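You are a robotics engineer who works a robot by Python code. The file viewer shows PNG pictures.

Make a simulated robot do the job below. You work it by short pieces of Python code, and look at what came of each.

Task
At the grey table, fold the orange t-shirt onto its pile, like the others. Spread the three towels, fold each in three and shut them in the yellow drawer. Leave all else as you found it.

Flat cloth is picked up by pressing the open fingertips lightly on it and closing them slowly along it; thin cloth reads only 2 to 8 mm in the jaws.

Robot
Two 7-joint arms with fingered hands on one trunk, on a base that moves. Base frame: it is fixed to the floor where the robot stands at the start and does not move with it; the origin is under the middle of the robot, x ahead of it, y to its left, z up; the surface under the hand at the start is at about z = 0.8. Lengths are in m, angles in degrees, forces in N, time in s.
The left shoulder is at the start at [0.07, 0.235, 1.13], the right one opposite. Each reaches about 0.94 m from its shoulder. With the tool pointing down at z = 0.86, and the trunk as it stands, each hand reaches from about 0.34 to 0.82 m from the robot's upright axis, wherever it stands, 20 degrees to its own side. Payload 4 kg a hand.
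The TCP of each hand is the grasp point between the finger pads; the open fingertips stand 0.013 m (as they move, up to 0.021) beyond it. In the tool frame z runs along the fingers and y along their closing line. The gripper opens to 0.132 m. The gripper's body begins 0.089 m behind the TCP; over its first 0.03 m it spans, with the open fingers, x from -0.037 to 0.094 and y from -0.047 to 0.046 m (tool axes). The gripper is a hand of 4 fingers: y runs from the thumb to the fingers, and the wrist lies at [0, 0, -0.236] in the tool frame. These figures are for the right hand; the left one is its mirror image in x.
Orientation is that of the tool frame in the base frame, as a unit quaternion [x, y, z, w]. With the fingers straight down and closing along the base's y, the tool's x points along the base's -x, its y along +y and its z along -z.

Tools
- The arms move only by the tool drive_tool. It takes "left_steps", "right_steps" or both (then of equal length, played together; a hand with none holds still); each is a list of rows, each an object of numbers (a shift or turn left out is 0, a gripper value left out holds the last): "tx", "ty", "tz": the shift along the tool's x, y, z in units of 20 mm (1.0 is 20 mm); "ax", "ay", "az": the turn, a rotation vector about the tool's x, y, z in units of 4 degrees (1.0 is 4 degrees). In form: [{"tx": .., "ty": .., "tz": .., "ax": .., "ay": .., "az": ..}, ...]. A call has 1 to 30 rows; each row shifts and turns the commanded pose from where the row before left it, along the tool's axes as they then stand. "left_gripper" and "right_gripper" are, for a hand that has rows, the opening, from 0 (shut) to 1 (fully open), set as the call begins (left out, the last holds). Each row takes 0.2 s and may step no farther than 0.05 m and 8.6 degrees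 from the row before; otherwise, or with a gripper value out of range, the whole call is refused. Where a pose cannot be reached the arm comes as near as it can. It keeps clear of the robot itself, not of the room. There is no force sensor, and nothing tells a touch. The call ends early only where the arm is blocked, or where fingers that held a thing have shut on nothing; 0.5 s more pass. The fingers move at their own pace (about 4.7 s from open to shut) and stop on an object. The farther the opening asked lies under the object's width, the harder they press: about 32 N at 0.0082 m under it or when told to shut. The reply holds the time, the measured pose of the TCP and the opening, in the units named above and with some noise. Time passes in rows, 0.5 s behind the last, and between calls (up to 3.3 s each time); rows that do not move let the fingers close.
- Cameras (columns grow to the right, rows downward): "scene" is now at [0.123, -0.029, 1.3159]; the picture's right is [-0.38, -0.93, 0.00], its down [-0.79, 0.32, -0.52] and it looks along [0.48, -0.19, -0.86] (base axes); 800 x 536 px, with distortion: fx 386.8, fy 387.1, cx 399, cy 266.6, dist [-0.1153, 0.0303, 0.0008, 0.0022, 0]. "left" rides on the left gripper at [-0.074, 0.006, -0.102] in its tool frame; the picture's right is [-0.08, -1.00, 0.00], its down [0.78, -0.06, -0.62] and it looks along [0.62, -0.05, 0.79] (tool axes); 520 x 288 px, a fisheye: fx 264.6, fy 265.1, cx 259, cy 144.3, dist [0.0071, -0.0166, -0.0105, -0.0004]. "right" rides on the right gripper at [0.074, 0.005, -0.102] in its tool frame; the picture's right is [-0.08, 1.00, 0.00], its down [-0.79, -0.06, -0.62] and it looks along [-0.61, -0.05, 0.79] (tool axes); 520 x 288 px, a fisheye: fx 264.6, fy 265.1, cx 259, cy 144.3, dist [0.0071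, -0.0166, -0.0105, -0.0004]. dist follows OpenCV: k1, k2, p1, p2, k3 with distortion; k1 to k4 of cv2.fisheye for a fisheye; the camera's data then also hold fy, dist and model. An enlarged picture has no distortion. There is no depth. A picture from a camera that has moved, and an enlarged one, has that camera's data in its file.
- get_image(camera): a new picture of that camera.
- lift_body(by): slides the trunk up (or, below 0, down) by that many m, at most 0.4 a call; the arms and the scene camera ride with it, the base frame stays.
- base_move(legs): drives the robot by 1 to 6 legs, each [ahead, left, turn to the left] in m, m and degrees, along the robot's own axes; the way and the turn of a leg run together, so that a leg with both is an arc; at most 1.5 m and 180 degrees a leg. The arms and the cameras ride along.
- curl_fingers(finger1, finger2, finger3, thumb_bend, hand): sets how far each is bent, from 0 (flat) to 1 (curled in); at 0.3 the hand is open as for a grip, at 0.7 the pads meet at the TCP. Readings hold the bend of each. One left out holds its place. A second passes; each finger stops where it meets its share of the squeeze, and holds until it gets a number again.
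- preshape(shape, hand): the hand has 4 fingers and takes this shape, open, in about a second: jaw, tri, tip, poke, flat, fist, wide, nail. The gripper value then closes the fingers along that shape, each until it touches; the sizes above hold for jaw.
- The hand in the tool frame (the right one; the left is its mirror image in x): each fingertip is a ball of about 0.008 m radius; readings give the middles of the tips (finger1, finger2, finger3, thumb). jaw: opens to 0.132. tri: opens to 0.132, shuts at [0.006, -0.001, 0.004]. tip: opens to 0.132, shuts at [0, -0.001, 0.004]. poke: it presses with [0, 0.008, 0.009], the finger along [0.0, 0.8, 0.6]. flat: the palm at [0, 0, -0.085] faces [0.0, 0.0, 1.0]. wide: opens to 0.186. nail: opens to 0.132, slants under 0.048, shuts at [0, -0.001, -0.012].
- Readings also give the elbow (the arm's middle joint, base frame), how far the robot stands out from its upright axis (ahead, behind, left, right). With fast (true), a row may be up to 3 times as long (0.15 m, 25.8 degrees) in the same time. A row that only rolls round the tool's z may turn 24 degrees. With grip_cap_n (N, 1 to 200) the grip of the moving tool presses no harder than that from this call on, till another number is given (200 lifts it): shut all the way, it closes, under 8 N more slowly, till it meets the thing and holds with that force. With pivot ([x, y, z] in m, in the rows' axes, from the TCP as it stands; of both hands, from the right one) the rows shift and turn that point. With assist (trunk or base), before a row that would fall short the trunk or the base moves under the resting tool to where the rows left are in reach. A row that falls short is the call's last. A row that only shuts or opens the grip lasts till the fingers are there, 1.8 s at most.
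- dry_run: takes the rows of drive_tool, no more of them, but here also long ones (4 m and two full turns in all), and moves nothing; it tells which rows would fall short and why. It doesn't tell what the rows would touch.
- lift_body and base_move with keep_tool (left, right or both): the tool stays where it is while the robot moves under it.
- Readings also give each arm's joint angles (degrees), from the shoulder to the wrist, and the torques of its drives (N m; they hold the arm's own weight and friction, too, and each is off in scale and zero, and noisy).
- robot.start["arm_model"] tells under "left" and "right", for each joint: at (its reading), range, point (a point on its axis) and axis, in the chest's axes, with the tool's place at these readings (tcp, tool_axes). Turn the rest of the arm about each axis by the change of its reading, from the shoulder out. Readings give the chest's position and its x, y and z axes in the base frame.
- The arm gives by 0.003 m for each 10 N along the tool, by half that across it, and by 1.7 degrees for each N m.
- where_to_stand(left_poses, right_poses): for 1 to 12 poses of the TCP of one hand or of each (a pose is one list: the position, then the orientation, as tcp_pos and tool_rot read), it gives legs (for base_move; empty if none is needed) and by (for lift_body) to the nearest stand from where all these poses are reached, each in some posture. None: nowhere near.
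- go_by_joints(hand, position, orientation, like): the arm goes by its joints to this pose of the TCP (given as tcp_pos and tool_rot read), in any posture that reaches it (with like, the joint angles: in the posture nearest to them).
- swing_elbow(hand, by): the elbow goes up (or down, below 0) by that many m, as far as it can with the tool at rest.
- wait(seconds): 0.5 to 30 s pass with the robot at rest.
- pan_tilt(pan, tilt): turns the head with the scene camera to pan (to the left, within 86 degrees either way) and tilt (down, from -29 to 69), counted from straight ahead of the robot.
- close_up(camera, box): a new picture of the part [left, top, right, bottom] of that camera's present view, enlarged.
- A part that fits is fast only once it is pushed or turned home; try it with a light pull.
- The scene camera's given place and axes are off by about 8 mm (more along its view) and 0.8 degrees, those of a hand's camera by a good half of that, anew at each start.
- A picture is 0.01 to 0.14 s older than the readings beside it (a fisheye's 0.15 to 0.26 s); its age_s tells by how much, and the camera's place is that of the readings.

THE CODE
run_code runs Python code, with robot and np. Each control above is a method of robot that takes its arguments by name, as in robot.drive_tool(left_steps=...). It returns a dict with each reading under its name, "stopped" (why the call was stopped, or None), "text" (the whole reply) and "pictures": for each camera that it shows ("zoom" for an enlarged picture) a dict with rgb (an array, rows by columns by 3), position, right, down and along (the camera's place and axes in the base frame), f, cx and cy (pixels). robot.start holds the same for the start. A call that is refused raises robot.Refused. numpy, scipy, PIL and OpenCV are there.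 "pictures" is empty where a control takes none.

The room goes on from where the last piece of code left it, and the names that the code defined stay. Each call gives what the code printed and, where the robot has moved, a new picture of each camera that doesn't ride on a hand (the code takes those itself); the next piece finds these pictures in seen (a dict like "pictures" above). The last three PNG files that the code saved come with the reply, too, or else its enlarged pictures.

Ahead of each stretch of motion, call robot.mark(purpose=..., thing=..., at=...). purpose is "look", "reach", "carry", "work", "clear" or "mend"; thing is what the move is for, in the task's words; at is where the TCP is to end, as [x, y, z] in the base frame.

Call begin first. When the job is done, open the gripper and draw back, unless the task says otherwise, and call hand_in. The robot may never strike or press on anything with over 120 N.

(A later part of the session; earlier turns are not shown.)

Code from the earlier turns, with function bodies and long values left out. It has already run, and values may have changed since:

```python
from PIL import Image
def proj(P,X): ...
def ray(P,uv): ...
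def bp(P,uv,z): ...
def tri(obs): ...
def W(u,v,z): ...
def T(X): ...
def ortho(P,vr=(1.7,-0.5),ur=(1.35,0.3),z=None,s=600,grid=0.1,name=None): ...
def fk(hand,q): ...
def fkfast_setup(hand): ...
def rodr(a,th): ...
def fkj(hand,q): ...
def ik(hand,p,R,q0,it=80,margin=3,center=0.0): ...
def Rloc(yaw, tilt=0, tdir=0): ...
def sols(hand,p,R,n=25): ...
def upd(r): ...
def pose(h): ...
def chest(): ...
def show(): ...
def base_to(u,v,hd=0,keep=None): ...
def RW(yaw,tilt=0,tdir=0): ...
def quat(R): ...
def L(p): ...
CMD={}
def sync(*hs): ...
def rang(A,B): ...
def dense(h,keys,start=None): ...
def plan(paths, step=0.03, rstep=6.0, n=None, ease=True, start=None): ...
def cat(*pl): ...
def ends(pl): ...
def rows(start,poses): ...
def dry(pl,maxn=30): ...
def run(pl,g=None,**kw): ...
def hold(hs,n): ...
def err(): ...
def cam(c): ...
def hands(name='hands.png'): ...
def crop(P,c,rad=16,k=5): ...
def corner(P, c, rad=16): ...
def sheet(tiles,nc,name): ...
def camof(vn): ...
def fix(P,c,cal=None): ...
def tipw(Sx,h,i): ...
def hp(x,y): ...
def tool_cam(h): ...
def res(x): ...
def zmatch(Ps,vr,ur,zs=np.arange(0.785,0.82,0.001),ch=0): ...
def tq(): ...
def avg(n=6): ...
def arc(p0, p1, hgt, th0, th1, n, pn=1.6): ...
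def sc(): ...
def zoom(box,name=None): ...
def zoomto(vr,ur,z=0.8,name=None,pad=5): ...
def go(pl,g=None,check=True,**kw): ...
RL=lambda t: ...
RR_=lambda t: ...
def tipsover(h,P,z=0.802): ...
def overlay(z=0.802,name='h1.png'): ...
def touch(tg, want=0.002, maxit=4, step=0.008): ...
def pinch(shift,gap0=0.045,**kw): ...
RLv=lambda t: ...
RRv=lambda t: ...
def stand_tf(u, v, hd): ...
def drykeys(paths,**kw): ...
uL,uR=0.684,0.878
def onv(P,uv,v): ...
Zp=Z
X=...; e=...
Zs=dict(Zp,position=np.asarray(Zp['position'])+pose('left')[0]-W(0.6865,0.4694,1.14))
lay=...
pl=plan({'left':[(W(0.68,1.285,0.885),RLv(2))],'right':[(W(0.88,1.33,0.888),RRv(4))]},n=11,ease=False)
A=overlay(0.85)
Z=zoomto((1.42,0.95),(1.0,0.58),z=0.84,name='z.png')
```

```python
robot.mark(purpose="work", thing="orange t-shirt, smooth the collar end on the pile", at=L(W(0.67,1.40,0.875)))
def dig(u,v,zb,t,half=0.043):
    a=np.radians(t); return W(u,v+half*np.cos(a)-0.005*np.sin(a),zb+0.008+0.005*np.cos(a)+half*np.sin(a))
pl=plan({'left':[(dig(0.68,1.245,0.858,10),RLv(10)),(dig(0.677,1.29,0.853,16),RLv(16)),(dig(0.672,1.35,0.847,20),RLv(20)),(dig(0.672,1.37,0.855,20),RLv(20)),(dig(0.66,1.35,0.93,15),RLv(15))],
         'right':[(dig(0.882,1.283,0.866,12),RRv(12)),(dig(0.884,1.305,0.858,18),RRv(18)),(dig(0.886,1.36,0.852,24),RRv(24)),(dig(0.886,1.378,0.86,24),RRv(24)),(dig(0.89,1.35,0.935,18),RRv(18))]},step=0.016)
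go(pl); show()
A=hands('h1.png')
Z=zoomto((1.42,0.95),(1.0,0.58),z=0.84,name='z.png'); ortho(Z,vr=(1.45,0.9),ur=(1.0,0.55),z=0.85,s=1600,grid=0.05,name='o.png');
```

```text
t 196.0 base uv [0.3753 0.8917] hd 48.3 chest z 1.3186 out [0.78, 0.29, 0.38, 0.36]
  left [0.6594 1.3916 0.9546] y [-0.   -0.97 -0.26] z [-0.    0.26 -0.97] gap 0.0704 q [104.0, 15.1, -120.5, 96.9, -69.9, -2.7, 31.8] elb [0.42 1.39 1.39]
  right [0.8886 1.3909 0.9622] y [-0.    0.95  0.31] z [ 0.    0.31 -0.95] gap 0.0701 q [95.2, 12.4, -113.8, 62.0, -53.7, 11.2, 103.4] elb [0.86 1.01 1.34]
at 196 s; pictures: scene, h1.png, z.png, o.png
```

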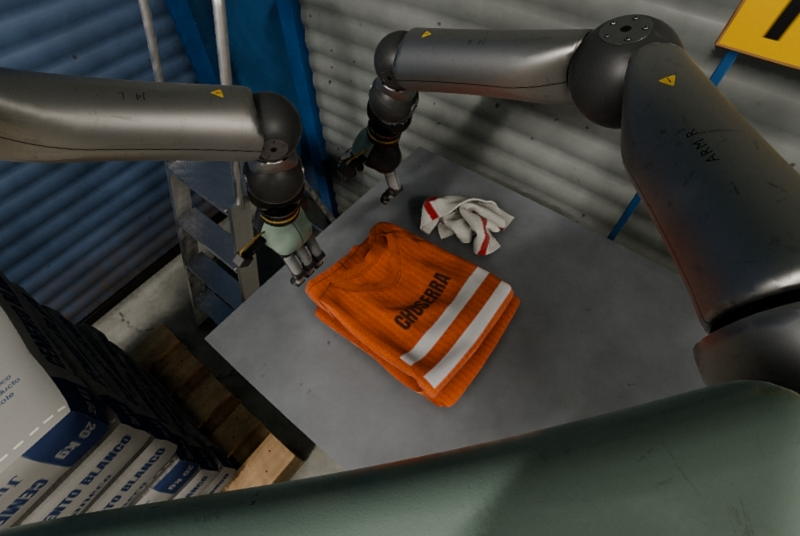

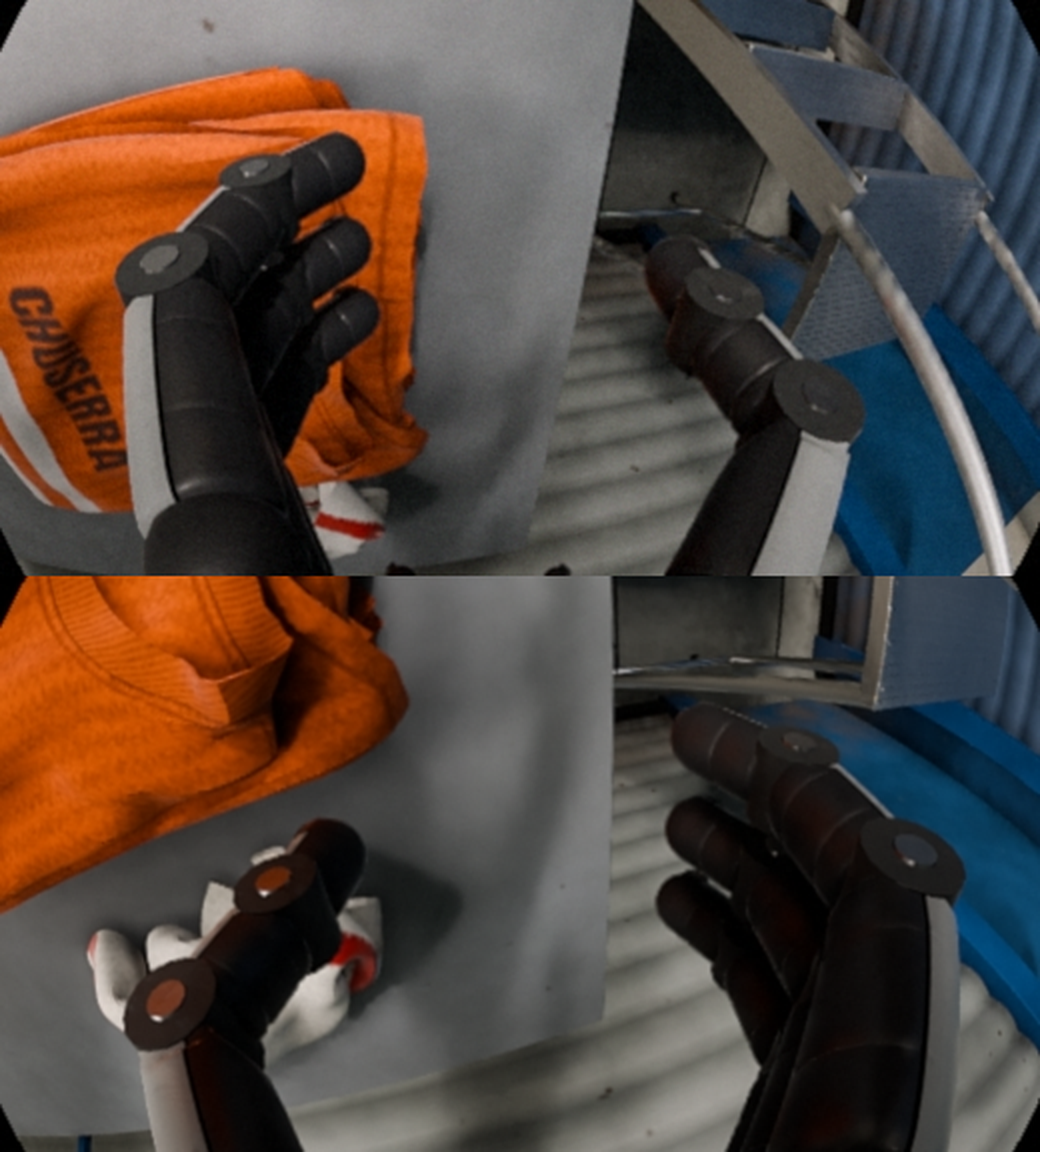

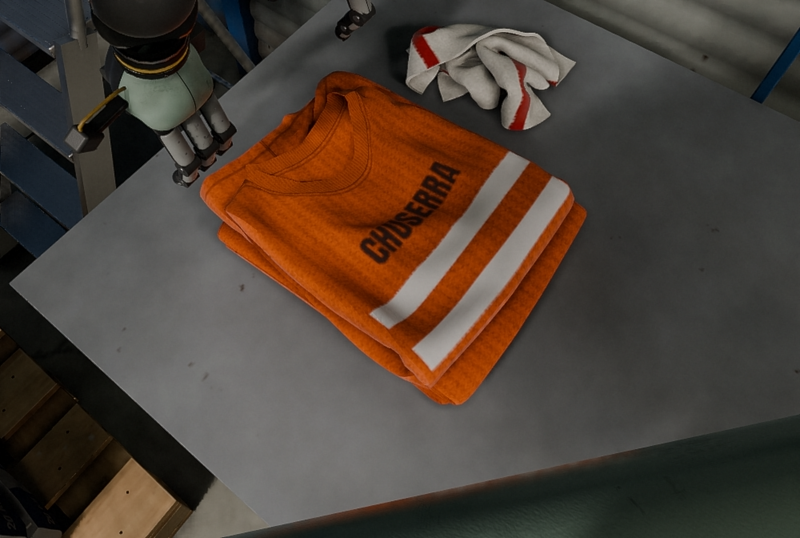

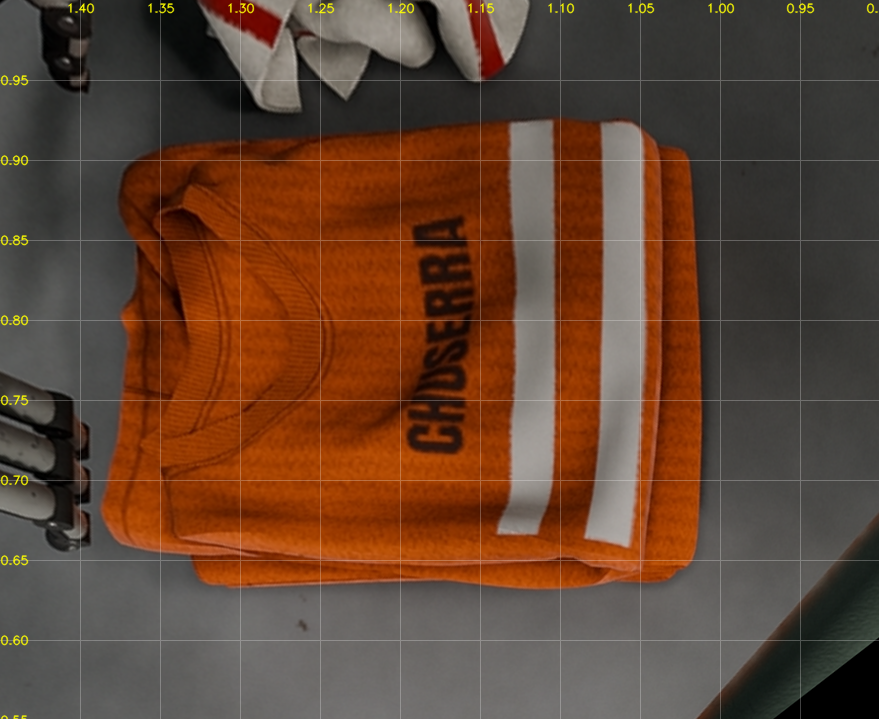

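```python
AL=fix(A[0],'left'); AR=fix(A[1],'right')
for nm,Pa,a,Pb,b in[('C of CHUSERRA',Z,(372,252),AL,hp(30,297)),('A',Z,(449,168),AL,hp(105,462)),('hem near corner',Z,(201,190),AL,hp(423,118)),('hem far corner',Z,(325,76),AL,hp(429,440)),('hem far corner R',Z,(325,76),AR,hp(408,695)),('collar far',Z,(335,92),AR,hp(292,640)),('stripe1 far',Z,(509,151),AL,hp(103,513)),('neck',Z,(352,186),AR,hp(40,580))]:
    X,e=tri([(Pa,a),(Pb,b)]); print(nm,T(X),np.round(e,4))
Zs=zoomto((1.40,1.0),(0.95,0.62),z=0.85,name='z.png')
r=robot.close_up(camera='left',box=[0,20,260,280]); Image.fromarray(r['pictures']['zoom']['rgb'][::-1,::-1]).resize((900,900),Image.LANCZOS).save('za.png')
```

```text
C of CHUSERRA [0.7159 1.1741 0.864 ] [0.0015 0.0015]
A [0.8429 1.1642 0.8735] [0.0039 0.0039]
hem near corner [0.6661 1.3844 0.839 ] [0.0037 0.0037]
hem far corner [0.8866 1.3807 0.8413] [0. 0.]
hem far corner R [0.8878 1.3823 0.8389] [0.0003 0.0003]
collar far [0.8529 1.3411 0.8681] [0.0052 0.0052]
stripe1 far [0.9034 1.124  0.875 ] [0.0023 0.0023]
neck [0.7807 1.2441 0.8494] [0.0066 0.0066]
at 196 s; pictures: z.png, za.png
```

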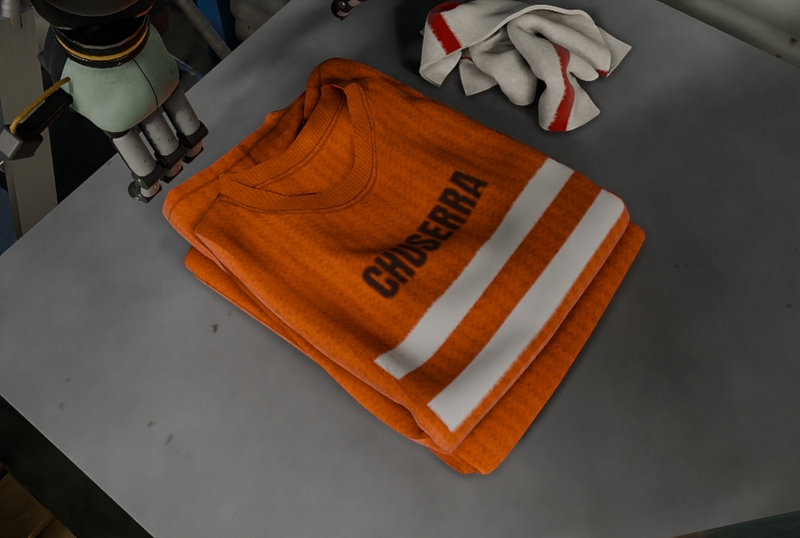

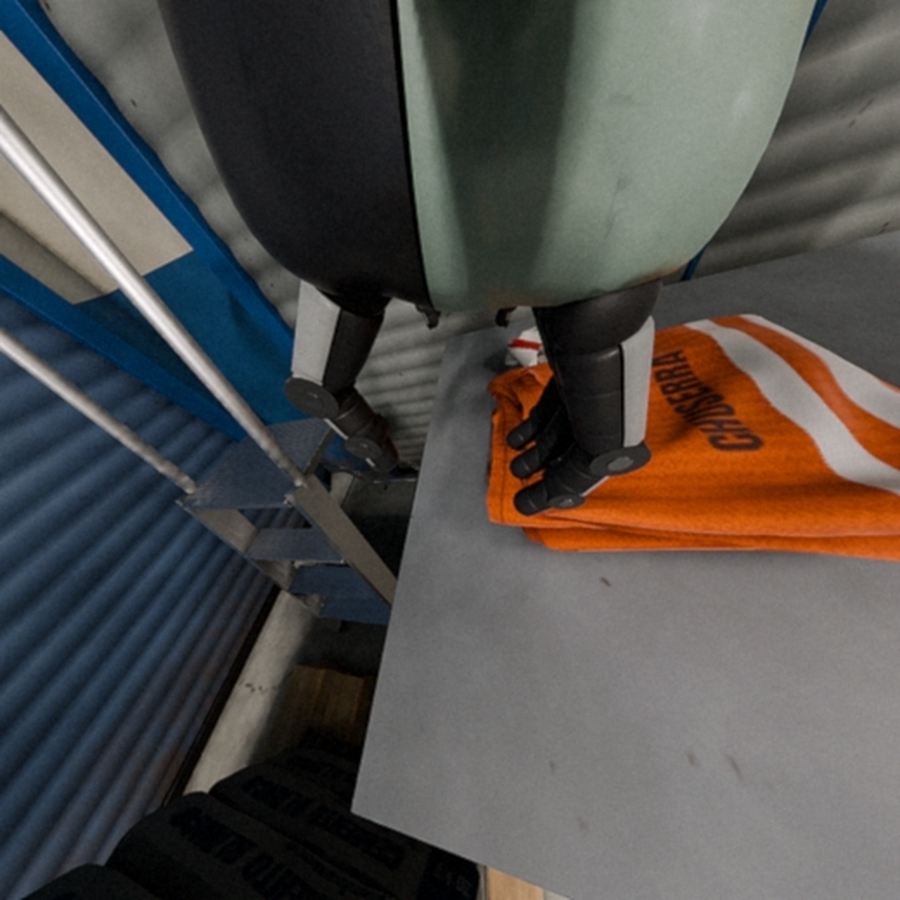

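```python
robot.mark(purpose="work", thing="orange t-shirt, square it on the pile", at=L(W(0.69,1.10,0.86)))
pl=plan({'left':[(W(0.685,1.20,0.935),RLv(6)),(W(0.69,1.127,0.895),RLv(2.5))],'right':[(W(0.882,1.20,0.94),RRv(8)),(W(0.878,1.127,0.90),RRv(3))]},step=0.025)
go(pl,g={'left':0.125,'right':0.125}); 
touch({'left':(0.69,1.127,0.861),'right':(0.878,1.127,0.867)},want=0.0013,step=0.012); tq(); err()
A=hands('h1.png')
Z=zoomto((1.42,0.95),(1.0,0.58),z=0.84,name='z.png')
```

```text
give {'left': (np.float64(1.4), np.float64(0.8624)), 'right': (np.float64(1.6), np.float64(0.8686))}
  tq [22.0, 0.47, 7.54, -0.13, 0.11, 0.4, -0.18] [17.95, -1.88, 6.24, -1.08, 0.38, 0.1, 0.14]
  err left [-0.1  2.7  1.4] 0.3 gap 0.1262 tips [[-0.0229, 0.071, 0.0047], [0.0002, 0.0714, 0.0052], [0.0227, 0.0713, 0.0052], [0.0003, -0.0726, 0.0038]]
  err right [-1.1  2.1  1.6] 0.2 gap 0.1262 tips [[0.0232, 0.0716, 0.0053], [0.0003, 0.0712, 0.0046], [-0.0229, 0.0702, 0.0047], [0.0004, -0.0726, 0.0043]]
at 201 s; pictures: scene, h1.png, z.png
```

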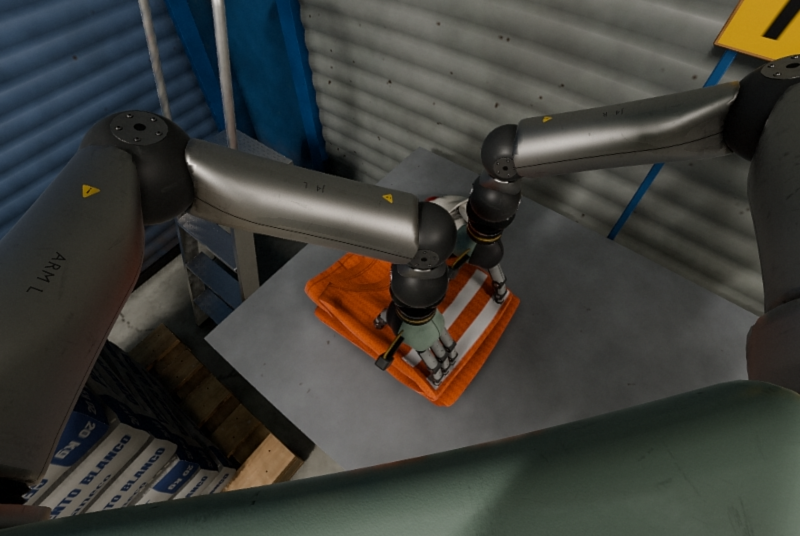

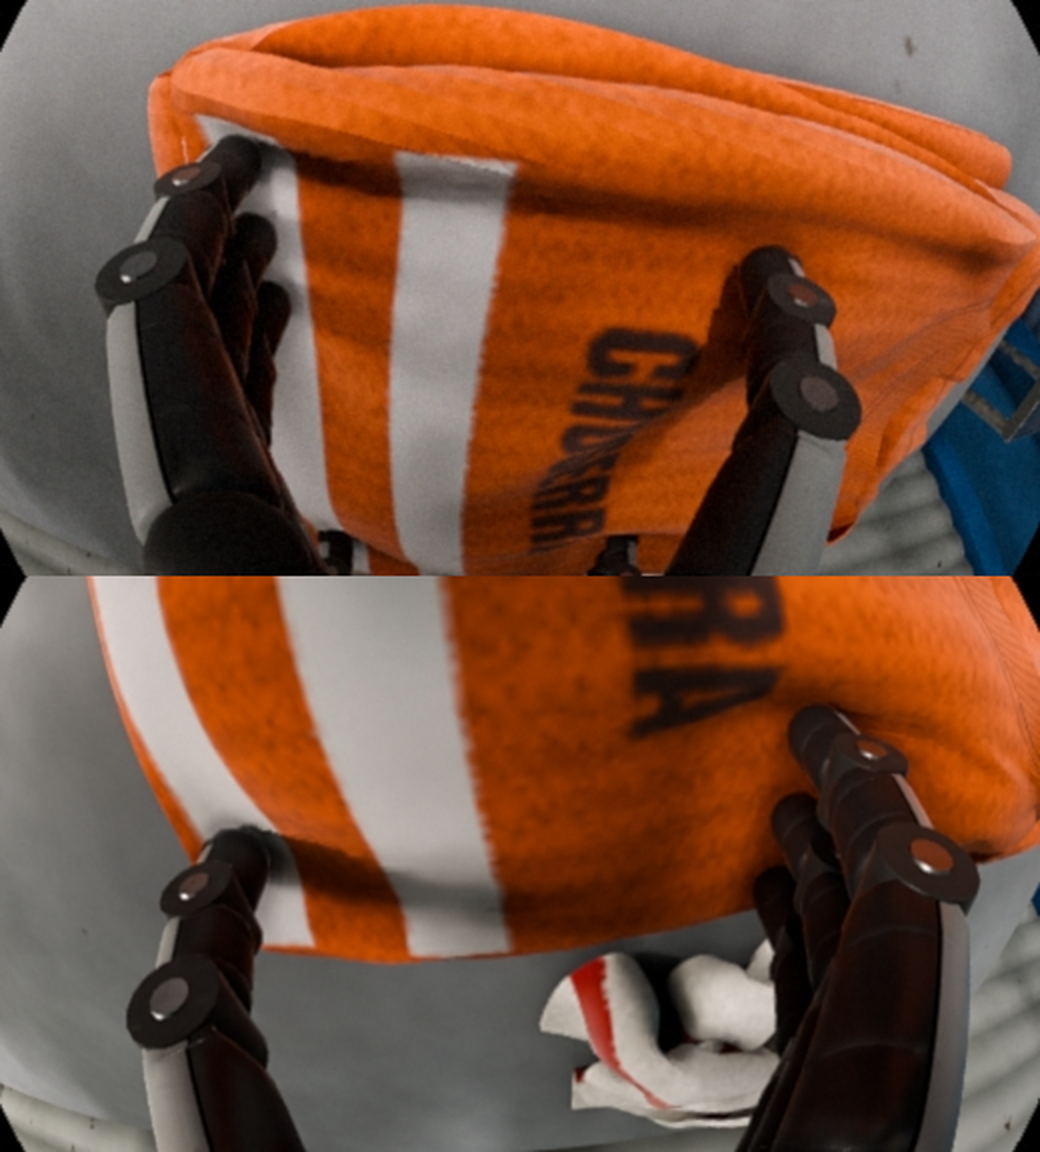

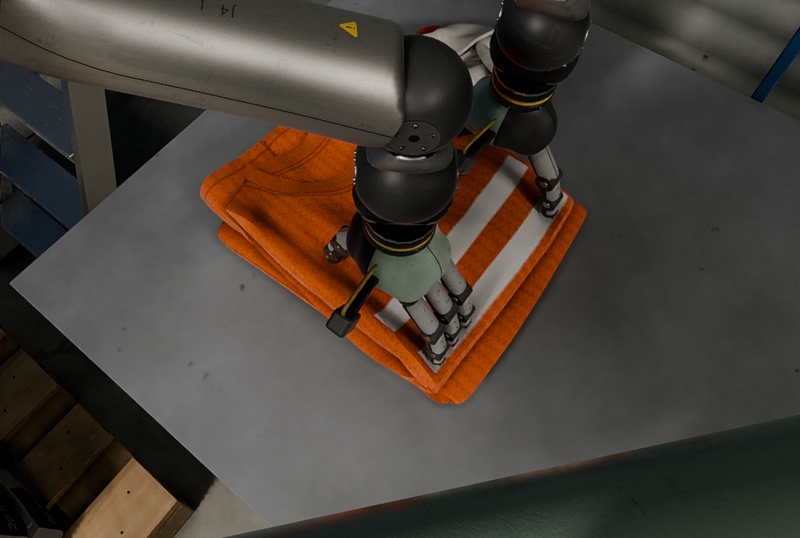

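```python
pl=plan({'left':[W(0.688,1.101,0.8595)],'right':[W(0.877,1.102,0.8655)]},n=6)
go(pl); err()
robot.mark(purpose="clear", thing="orange t-shirt on its pile", at=L(W(0.60,1.10,0.96)))
pl=plan({'left':[W(0.688,1.101,0.90),(W(0.60,1.17,0.965),RLv(0))],'right':[W(0.877,1.102,0.905),(W(0.97,1.05,0.97),RRv(0))]},step=0.025)
go(pl); sync(); show()
A=hands('h1.png')
Z=zoomto((1.42,0.95),(1.16,0.58),z=0.84,name='z.png'); ortho(Z,vr=(1.45,0.9),ur=(1.0,0.55),z=0.85,s=1600,grid=0.05,name='o.png');
```

```text
err left [-0.8  3.1  0.1] 0.2 gap 0.1255 tips [[-0.0229, 0.071, 0.0047], [0.0002, 0.0714, 0.0052], [0.0226, 0.0717, 0.0047], [0.0003, -0.0726, 0.0038]]
  err right [-0.5  1.7  0.6] 0.3 gap 0.1262 tips [[0.0232, 0.0716, 0.0053], [0.0003, 0.0712, 0.0046], [-0.0229, 0.0702, 0.0047], [-0.0002, -0.0719, 0.0039]]
t 204.9 base uv [0.3753 0.8918] hd 48.3 chest z 1.3177 out [0.6, 0.29, 0.35, 0.58]
  left [0.5992 1.1722 0.9652] y [ 0.   -1.   -0.01] z [ 0.    0.01 -1.  ] gap 0.1265 q [102.8, 11.3, -110.2, 123.5, -68.8, 0.5, 62.0] elb [0.44 1.38 1.38]
  right [0.9695 1.0517 0.9706] y [-0.    1.    0.01] z [-0.    0.01 -1.  ] gap 0.1262 q [108.4, 53.4, -122.2, 102.6, -70.5, 6.8, 95.5] elb [0.94 0.78 1.37]
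at 205 s; pictures: scene, h1.png, z.png, o.png
```

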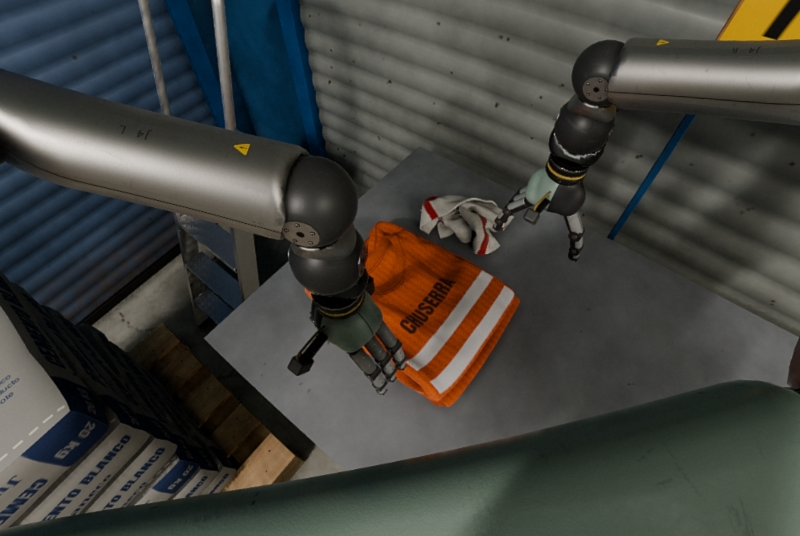

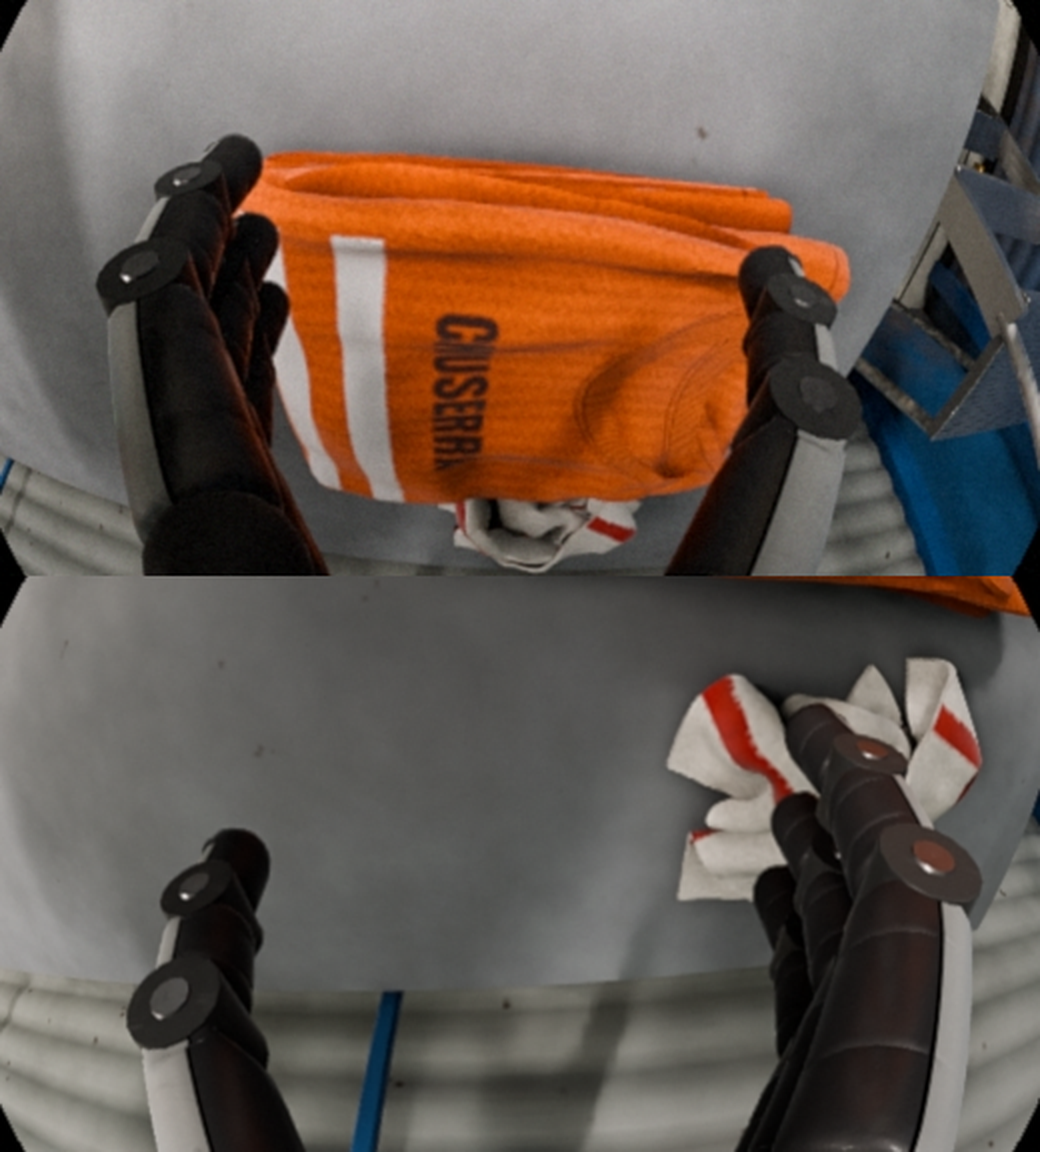

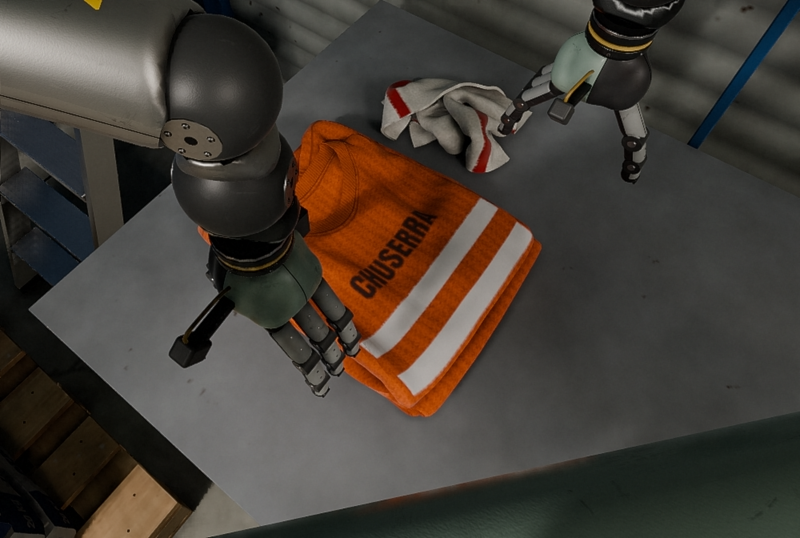

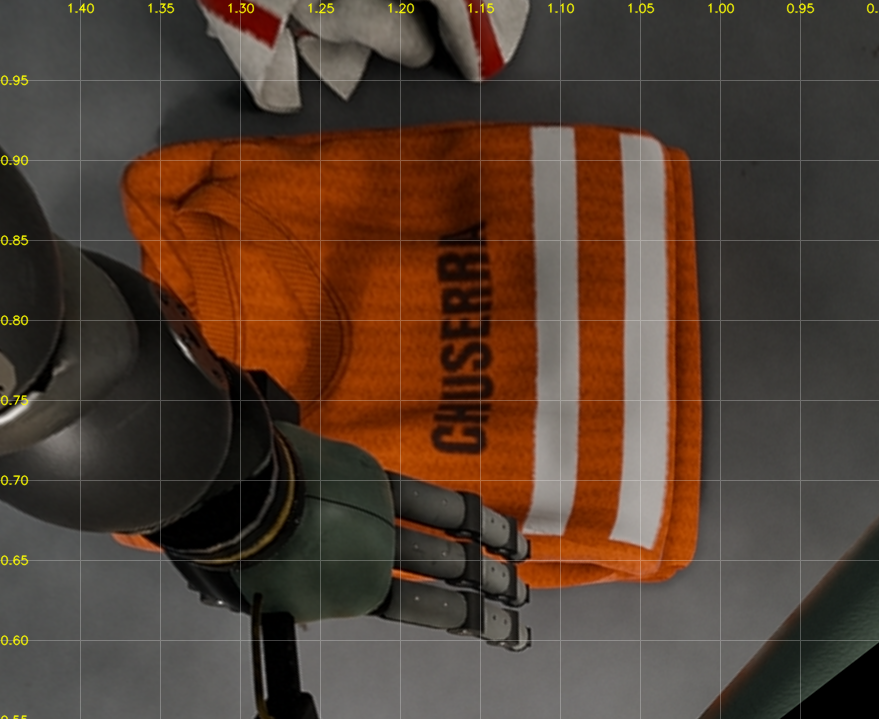

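```python
robot.mark(purpose="mend", thing="orange t-shirt, collar over the hem", at=L(W(0.69,1.28,0.86)))
pl=plan({'left':[(W(0.685,1.205,0.92),RLv(0)),(W(0.692,1.212,0.885),RLv(-1.5))],'right':[(W(0.885,1.195,0.925),RRv(0)),(W(0.876,1.212,0.89),RRv(-1.5))]},step=0.025)
go(pl)
touch({'left':(0.692,1.212,0.862),'right':(0.876,1.212,0.867)},want=0.0012,step=0.012,maxit=3); tq(); err()
pl=plan({h:[CMD[h][0]+W(du,0.055,-0.001)] for h,du in[('left',-0.002),('right',0.002)]},step=0.009)
go(pl); tq(); err()
A=hands('h1.png')
Z=zoomto((1.42,0.95),(1.0,0.58),z=0.84,name='z.png'); ortho(Z,vr=(1.45,0.9),ur=(1.0,0.55),z=0.85,s=1600,grid=0.05,name='o.png');
```

```text
give {'left': (np.float64(-0.4), np.float64(0.8616)), 'right': (np.float64(0.0), np.float64(0.867))}
  give {'left': (np.float64(0.4), np.float64(0.8594)), 'right': (np.float64(1.0), np.float64(0.865))}
  give {'left': (np.float64(1.7), np.float64(0.8577)), 'right': (np.float64(1.1), np.float64(0.8651))}
  tq [25.64, 0.87, 7.26, -0.36, 0.34, 0.28, -0.09] [19.32, -1.88, 5.34, -1.95, 0.36, 0.28, 0.07]
  err left [ 0.4 -1.1  1.7] 0.0 gap 0.1252 tips [[-0.0229, 0.071, 0.0047], [-0.0003, 0.0702, 0.0048], [0.0232, 0.0713, 0.0055], [0.0001, -0.0733, 0.0036]]
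  err right [0.4 0.2 1.1] 0.3 gap 0.1246 tips [[0.0234, 0.0716, 0.0056], [0.0003, 0.0712, 0.0046], [-0.0235, 0.0713, 0.0054], [-0.0006, -0.072, 0.0038]]
  tq [26.96, 1.83, 6.37, -1.99, 0.02, -0.11, -0.11] [22.46, -0.89, 5.13, -2.54, 0.58, -0.09, 0.19]
  err left [ 0.4 -2.7  1.4] 0.3 gap 0.1249 tips [[-0.0229, 0.071, 0.0047], [-0.0003, 0.0702, 0.0048], [0.0232, 0.0713, 0.0055], [0.0002, -0.0742, 0.0029]]
  err right [ 0.2 -0.7 -0.1] 0.2 gap 0.1243 tips [[0.0234, 0.0716, 0.0056], [0.0001, 0.0701, 0.005], [-0.0235, 0.0713, 0.0054], [-0.0006, -0.072, 0.0038]]
at 212 s; pictures: scene, h1.png, z.png, o.png
```

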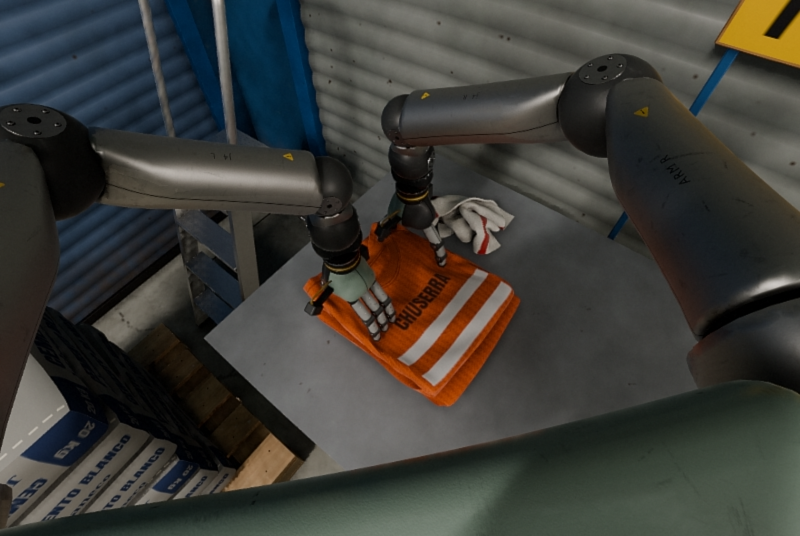

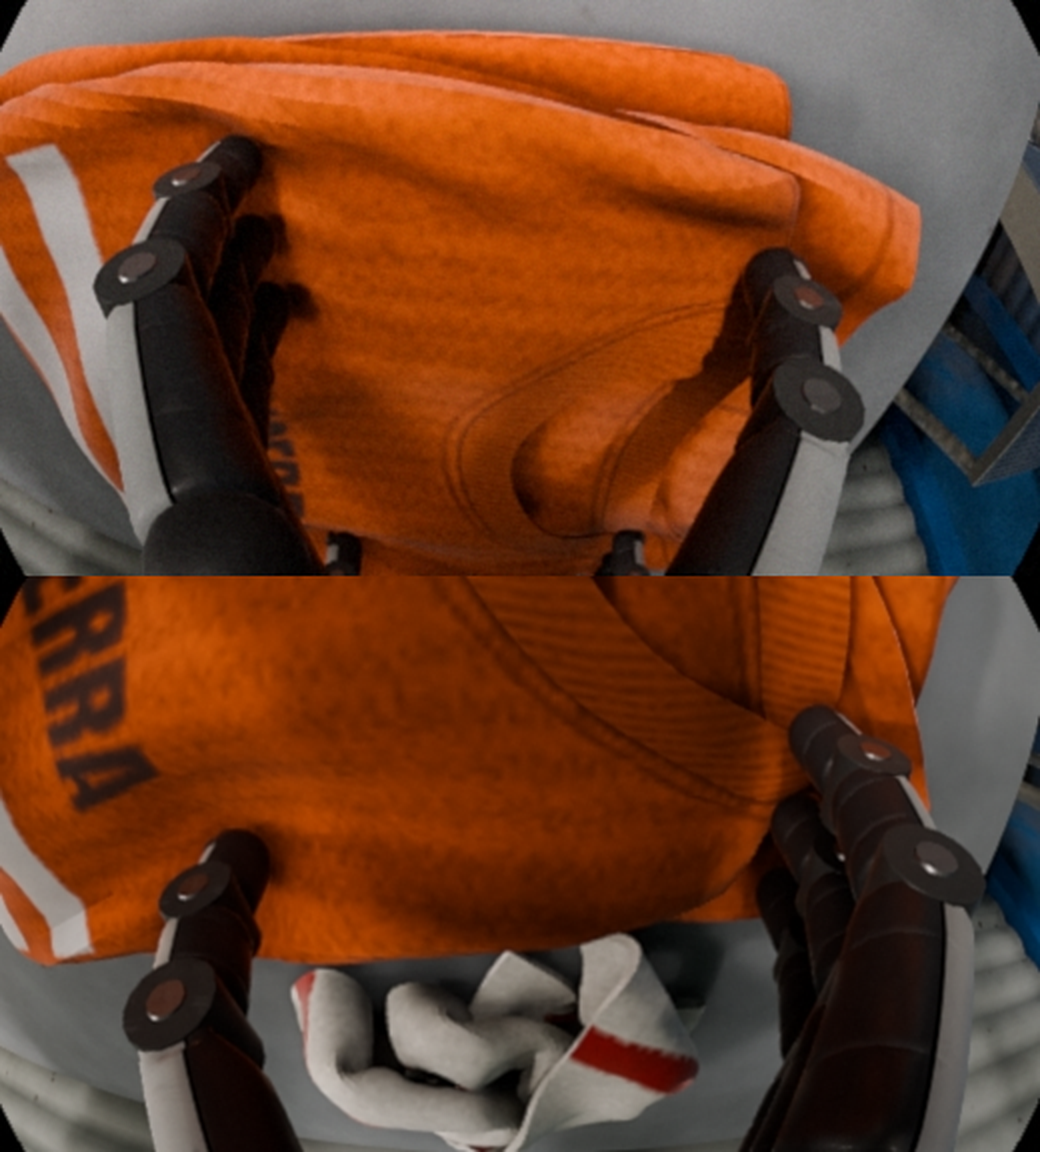

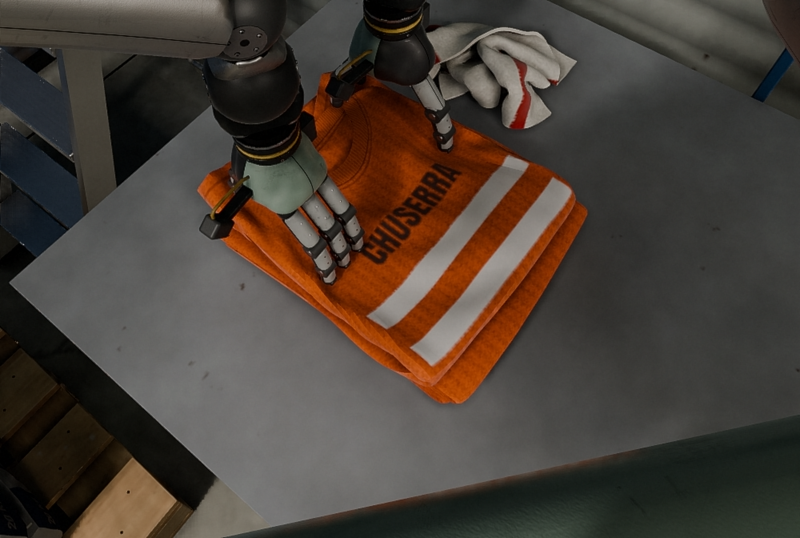

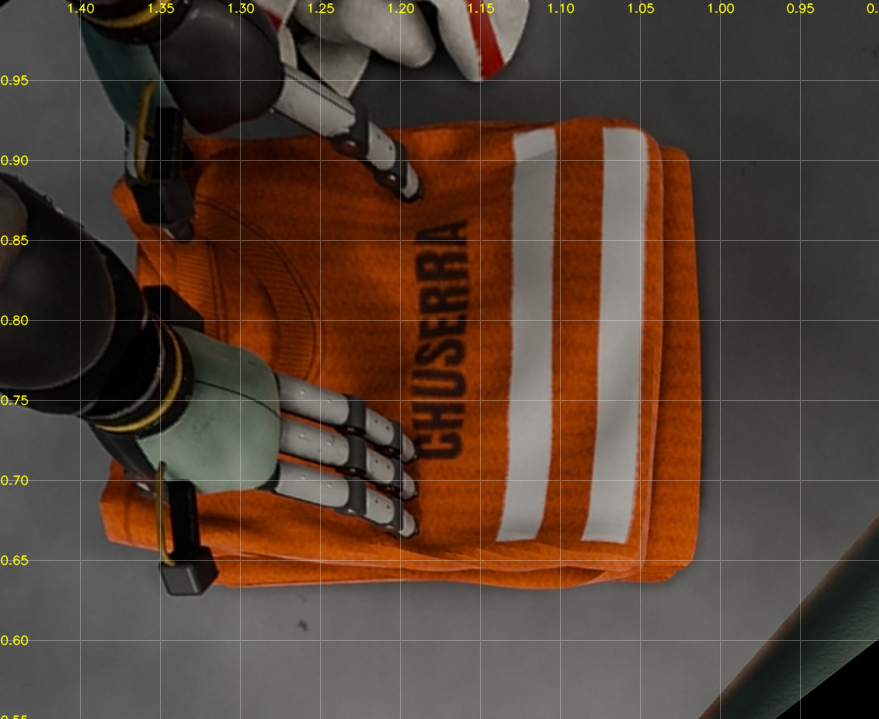

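```python
robot.mark(purpose="reach", thing="orange t-shirt, its fold", at=L(W(0.782,1.05,0.86)))
pl=plan({'left':[W(0.69,1.267,0.90),(W(0.60,1.29,0.96),RLv(0)),(W(0.52,1.27,0.98),RLv(0))],'right':[W(0.876,1.265,0.905),(W(0.83,1.13,0.935),RRv(16)),(W(0.784,1.04,0.895),RRv(30))]},step=0.022)
go(pl,g={'right':0.045}); sync(); show()
A=overlay(0.85)
Z=zoomto((1.42,0.95),(1.0,0.58),z=0.84,name='z.png')
```

```text
t 216.0 base uv [0.3753 0.8918] hd 48.3 chest z 1.3176 out [0.45, 0.29, 0.48, 0.64]
  left [0.5201 1.2704 0.9791] y [ 0.   -1.    0.01] z [ 0.01 -0.01 -1.  ] gap 0.1246 q [109.4, 33.8, -118.1, 131.9, -66.2, 0.9, 46.1] elb [0.31 1.43 1.4 ]
  right [0.7845 1.0404 0.8947] y [0.   0.87 0.49] z [-0.    0.49 -0.87] gap 0.0446 q [81.8, 75.2, -121.1, 137.1, -28.2, -31.7, 85.9] elb [0.92 0.65 1.29]
at 216 s; pictures: scene, h1.png, z.png
```

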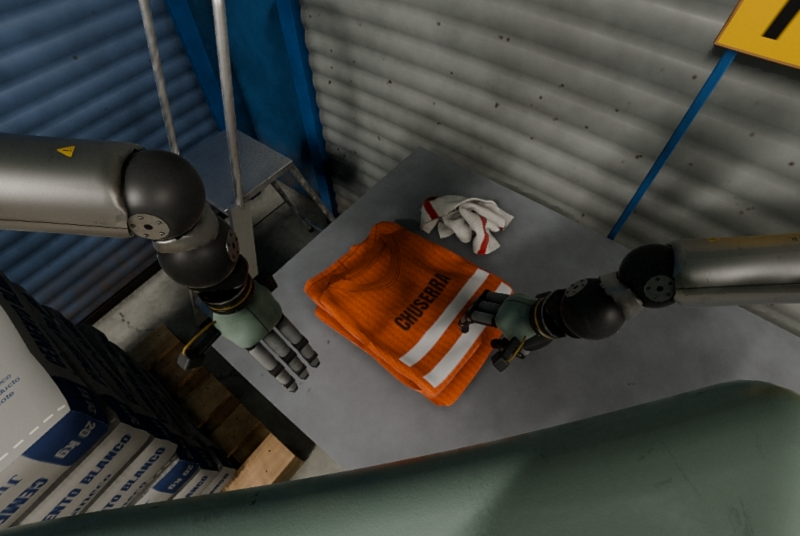

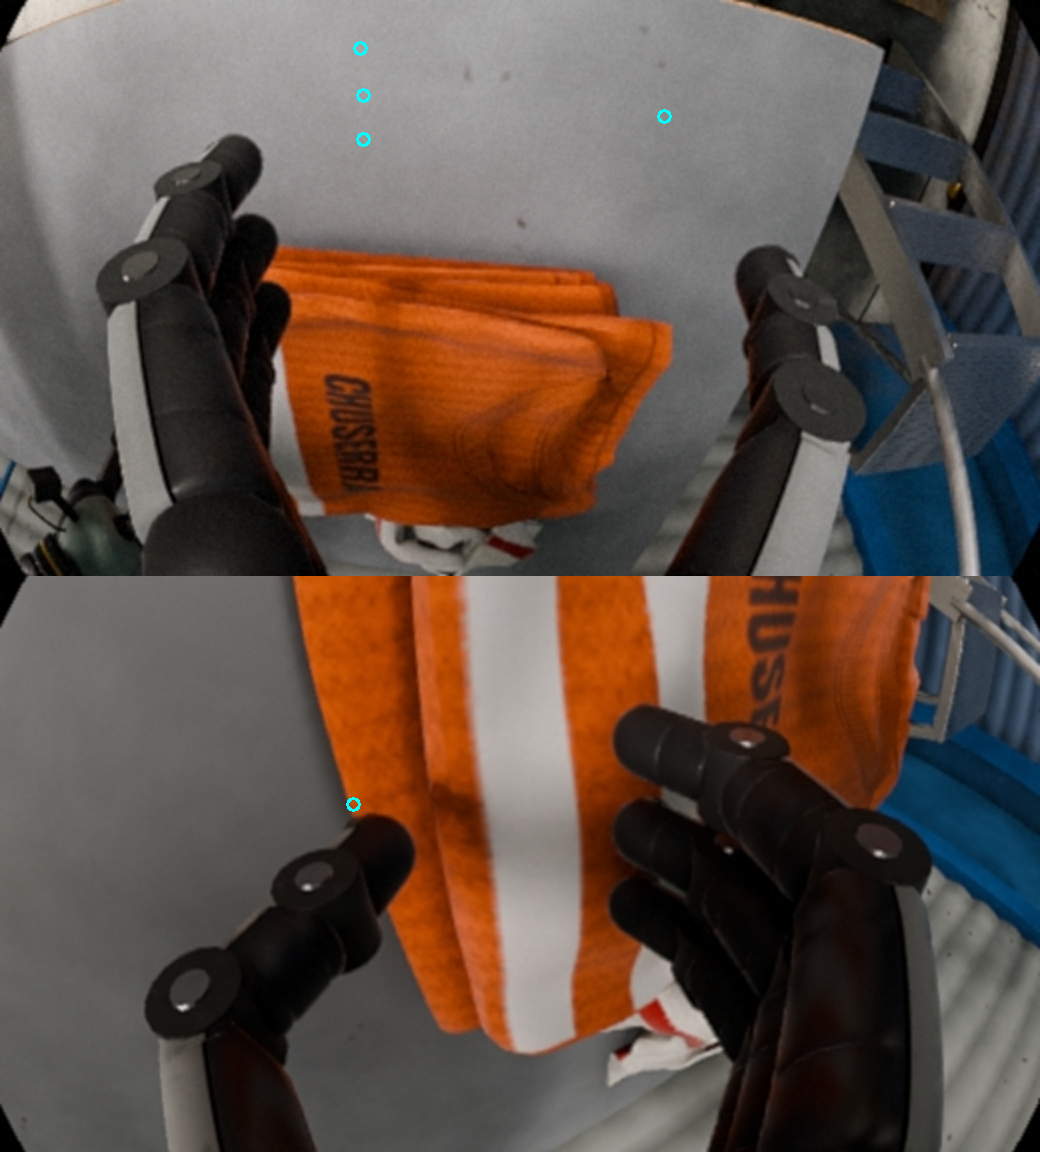

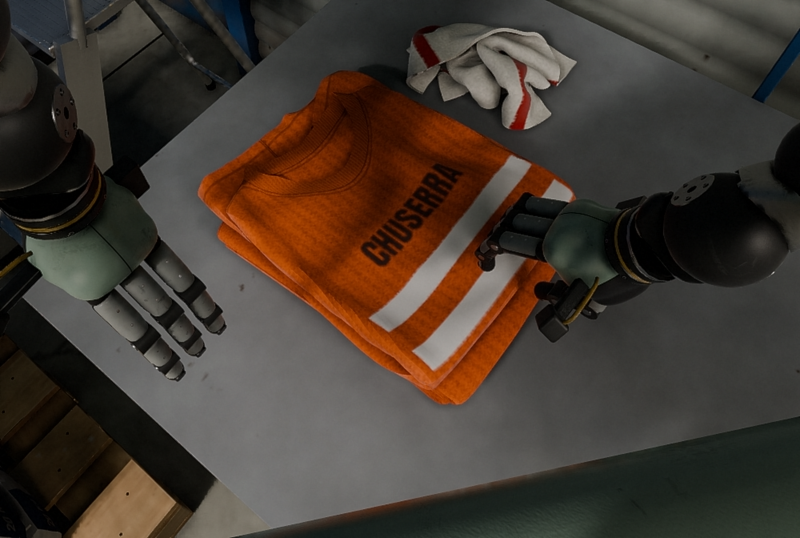

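```python
go(plan({'right':[W(0.784,1.044,0.872),W(0.784,1.051,0.8615)]},step=0.012,ease=False)); 
robot.mark(purpose="work", thing="orange t-shirt, square it on the pile", at=L(W(0.782,1.027,0.86)))
pl=plan({'right':[W(0.784,1.055,0.855)]},n=6,ease=False); pl['right']+=[pl['right'][-1]]*2
go(pl,g={'right':0},check=False,grip_cap_n=12); err()
go(plan({'right':[W(0.783,1.05,0.861),W(0.781,1.028,0.859)]},n=6)); err()
A=hands('h1.png')
Z=zoomto((1.42,0.95),(1.0,0.58),z=0.84,name='z.png'); ortho(Z,vr=(1.45,0.9),ur=(1.0,0.55),z=0.85,s=1600,grid=0.05,name='o.png');
```

```text
err left [-0.6 -0.4  0. ] 0.1 gap 0.1246 tips [[-0.0229, 0.071, 0.0047], [0.0001, 0.0702, 0.0047], [0.0232, 0.0713, 0.0055], [-0.0004, -0.0721, 0.0037]]
  err right [-1.   1.   2.7] 0.5 gap 0.0043 tips [[0.023, 0.0059, 0.0064], [0.0004, 0.0117, 0.0066], [-0.0229, 0.0206, 0.0052], [-0.0002, -0.0104, 0.0027]]
  err left [-0.4 -0.1 -0.1] 0.1 gap 0.1246 tips [[-0.0229, 0.071, 0.0047], [0.0001, 0.0702, 0.0047], [0.0232, 0.0713, 0.0055], [-0.0004, -0.0721, 0.0037]]
  err right [-0.6  0.7  0.4] 0.5 gap 0.004 tips [[0.0237, 0.0026, 0.0038], [-0.0008, 0.0128, 0.0071], [-0.0229, 0.0143, 0.0041], [0.0001, -0.008, 0.0021]]
at 221 s; pictures: scene, h1.png, z.png, o.png
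```

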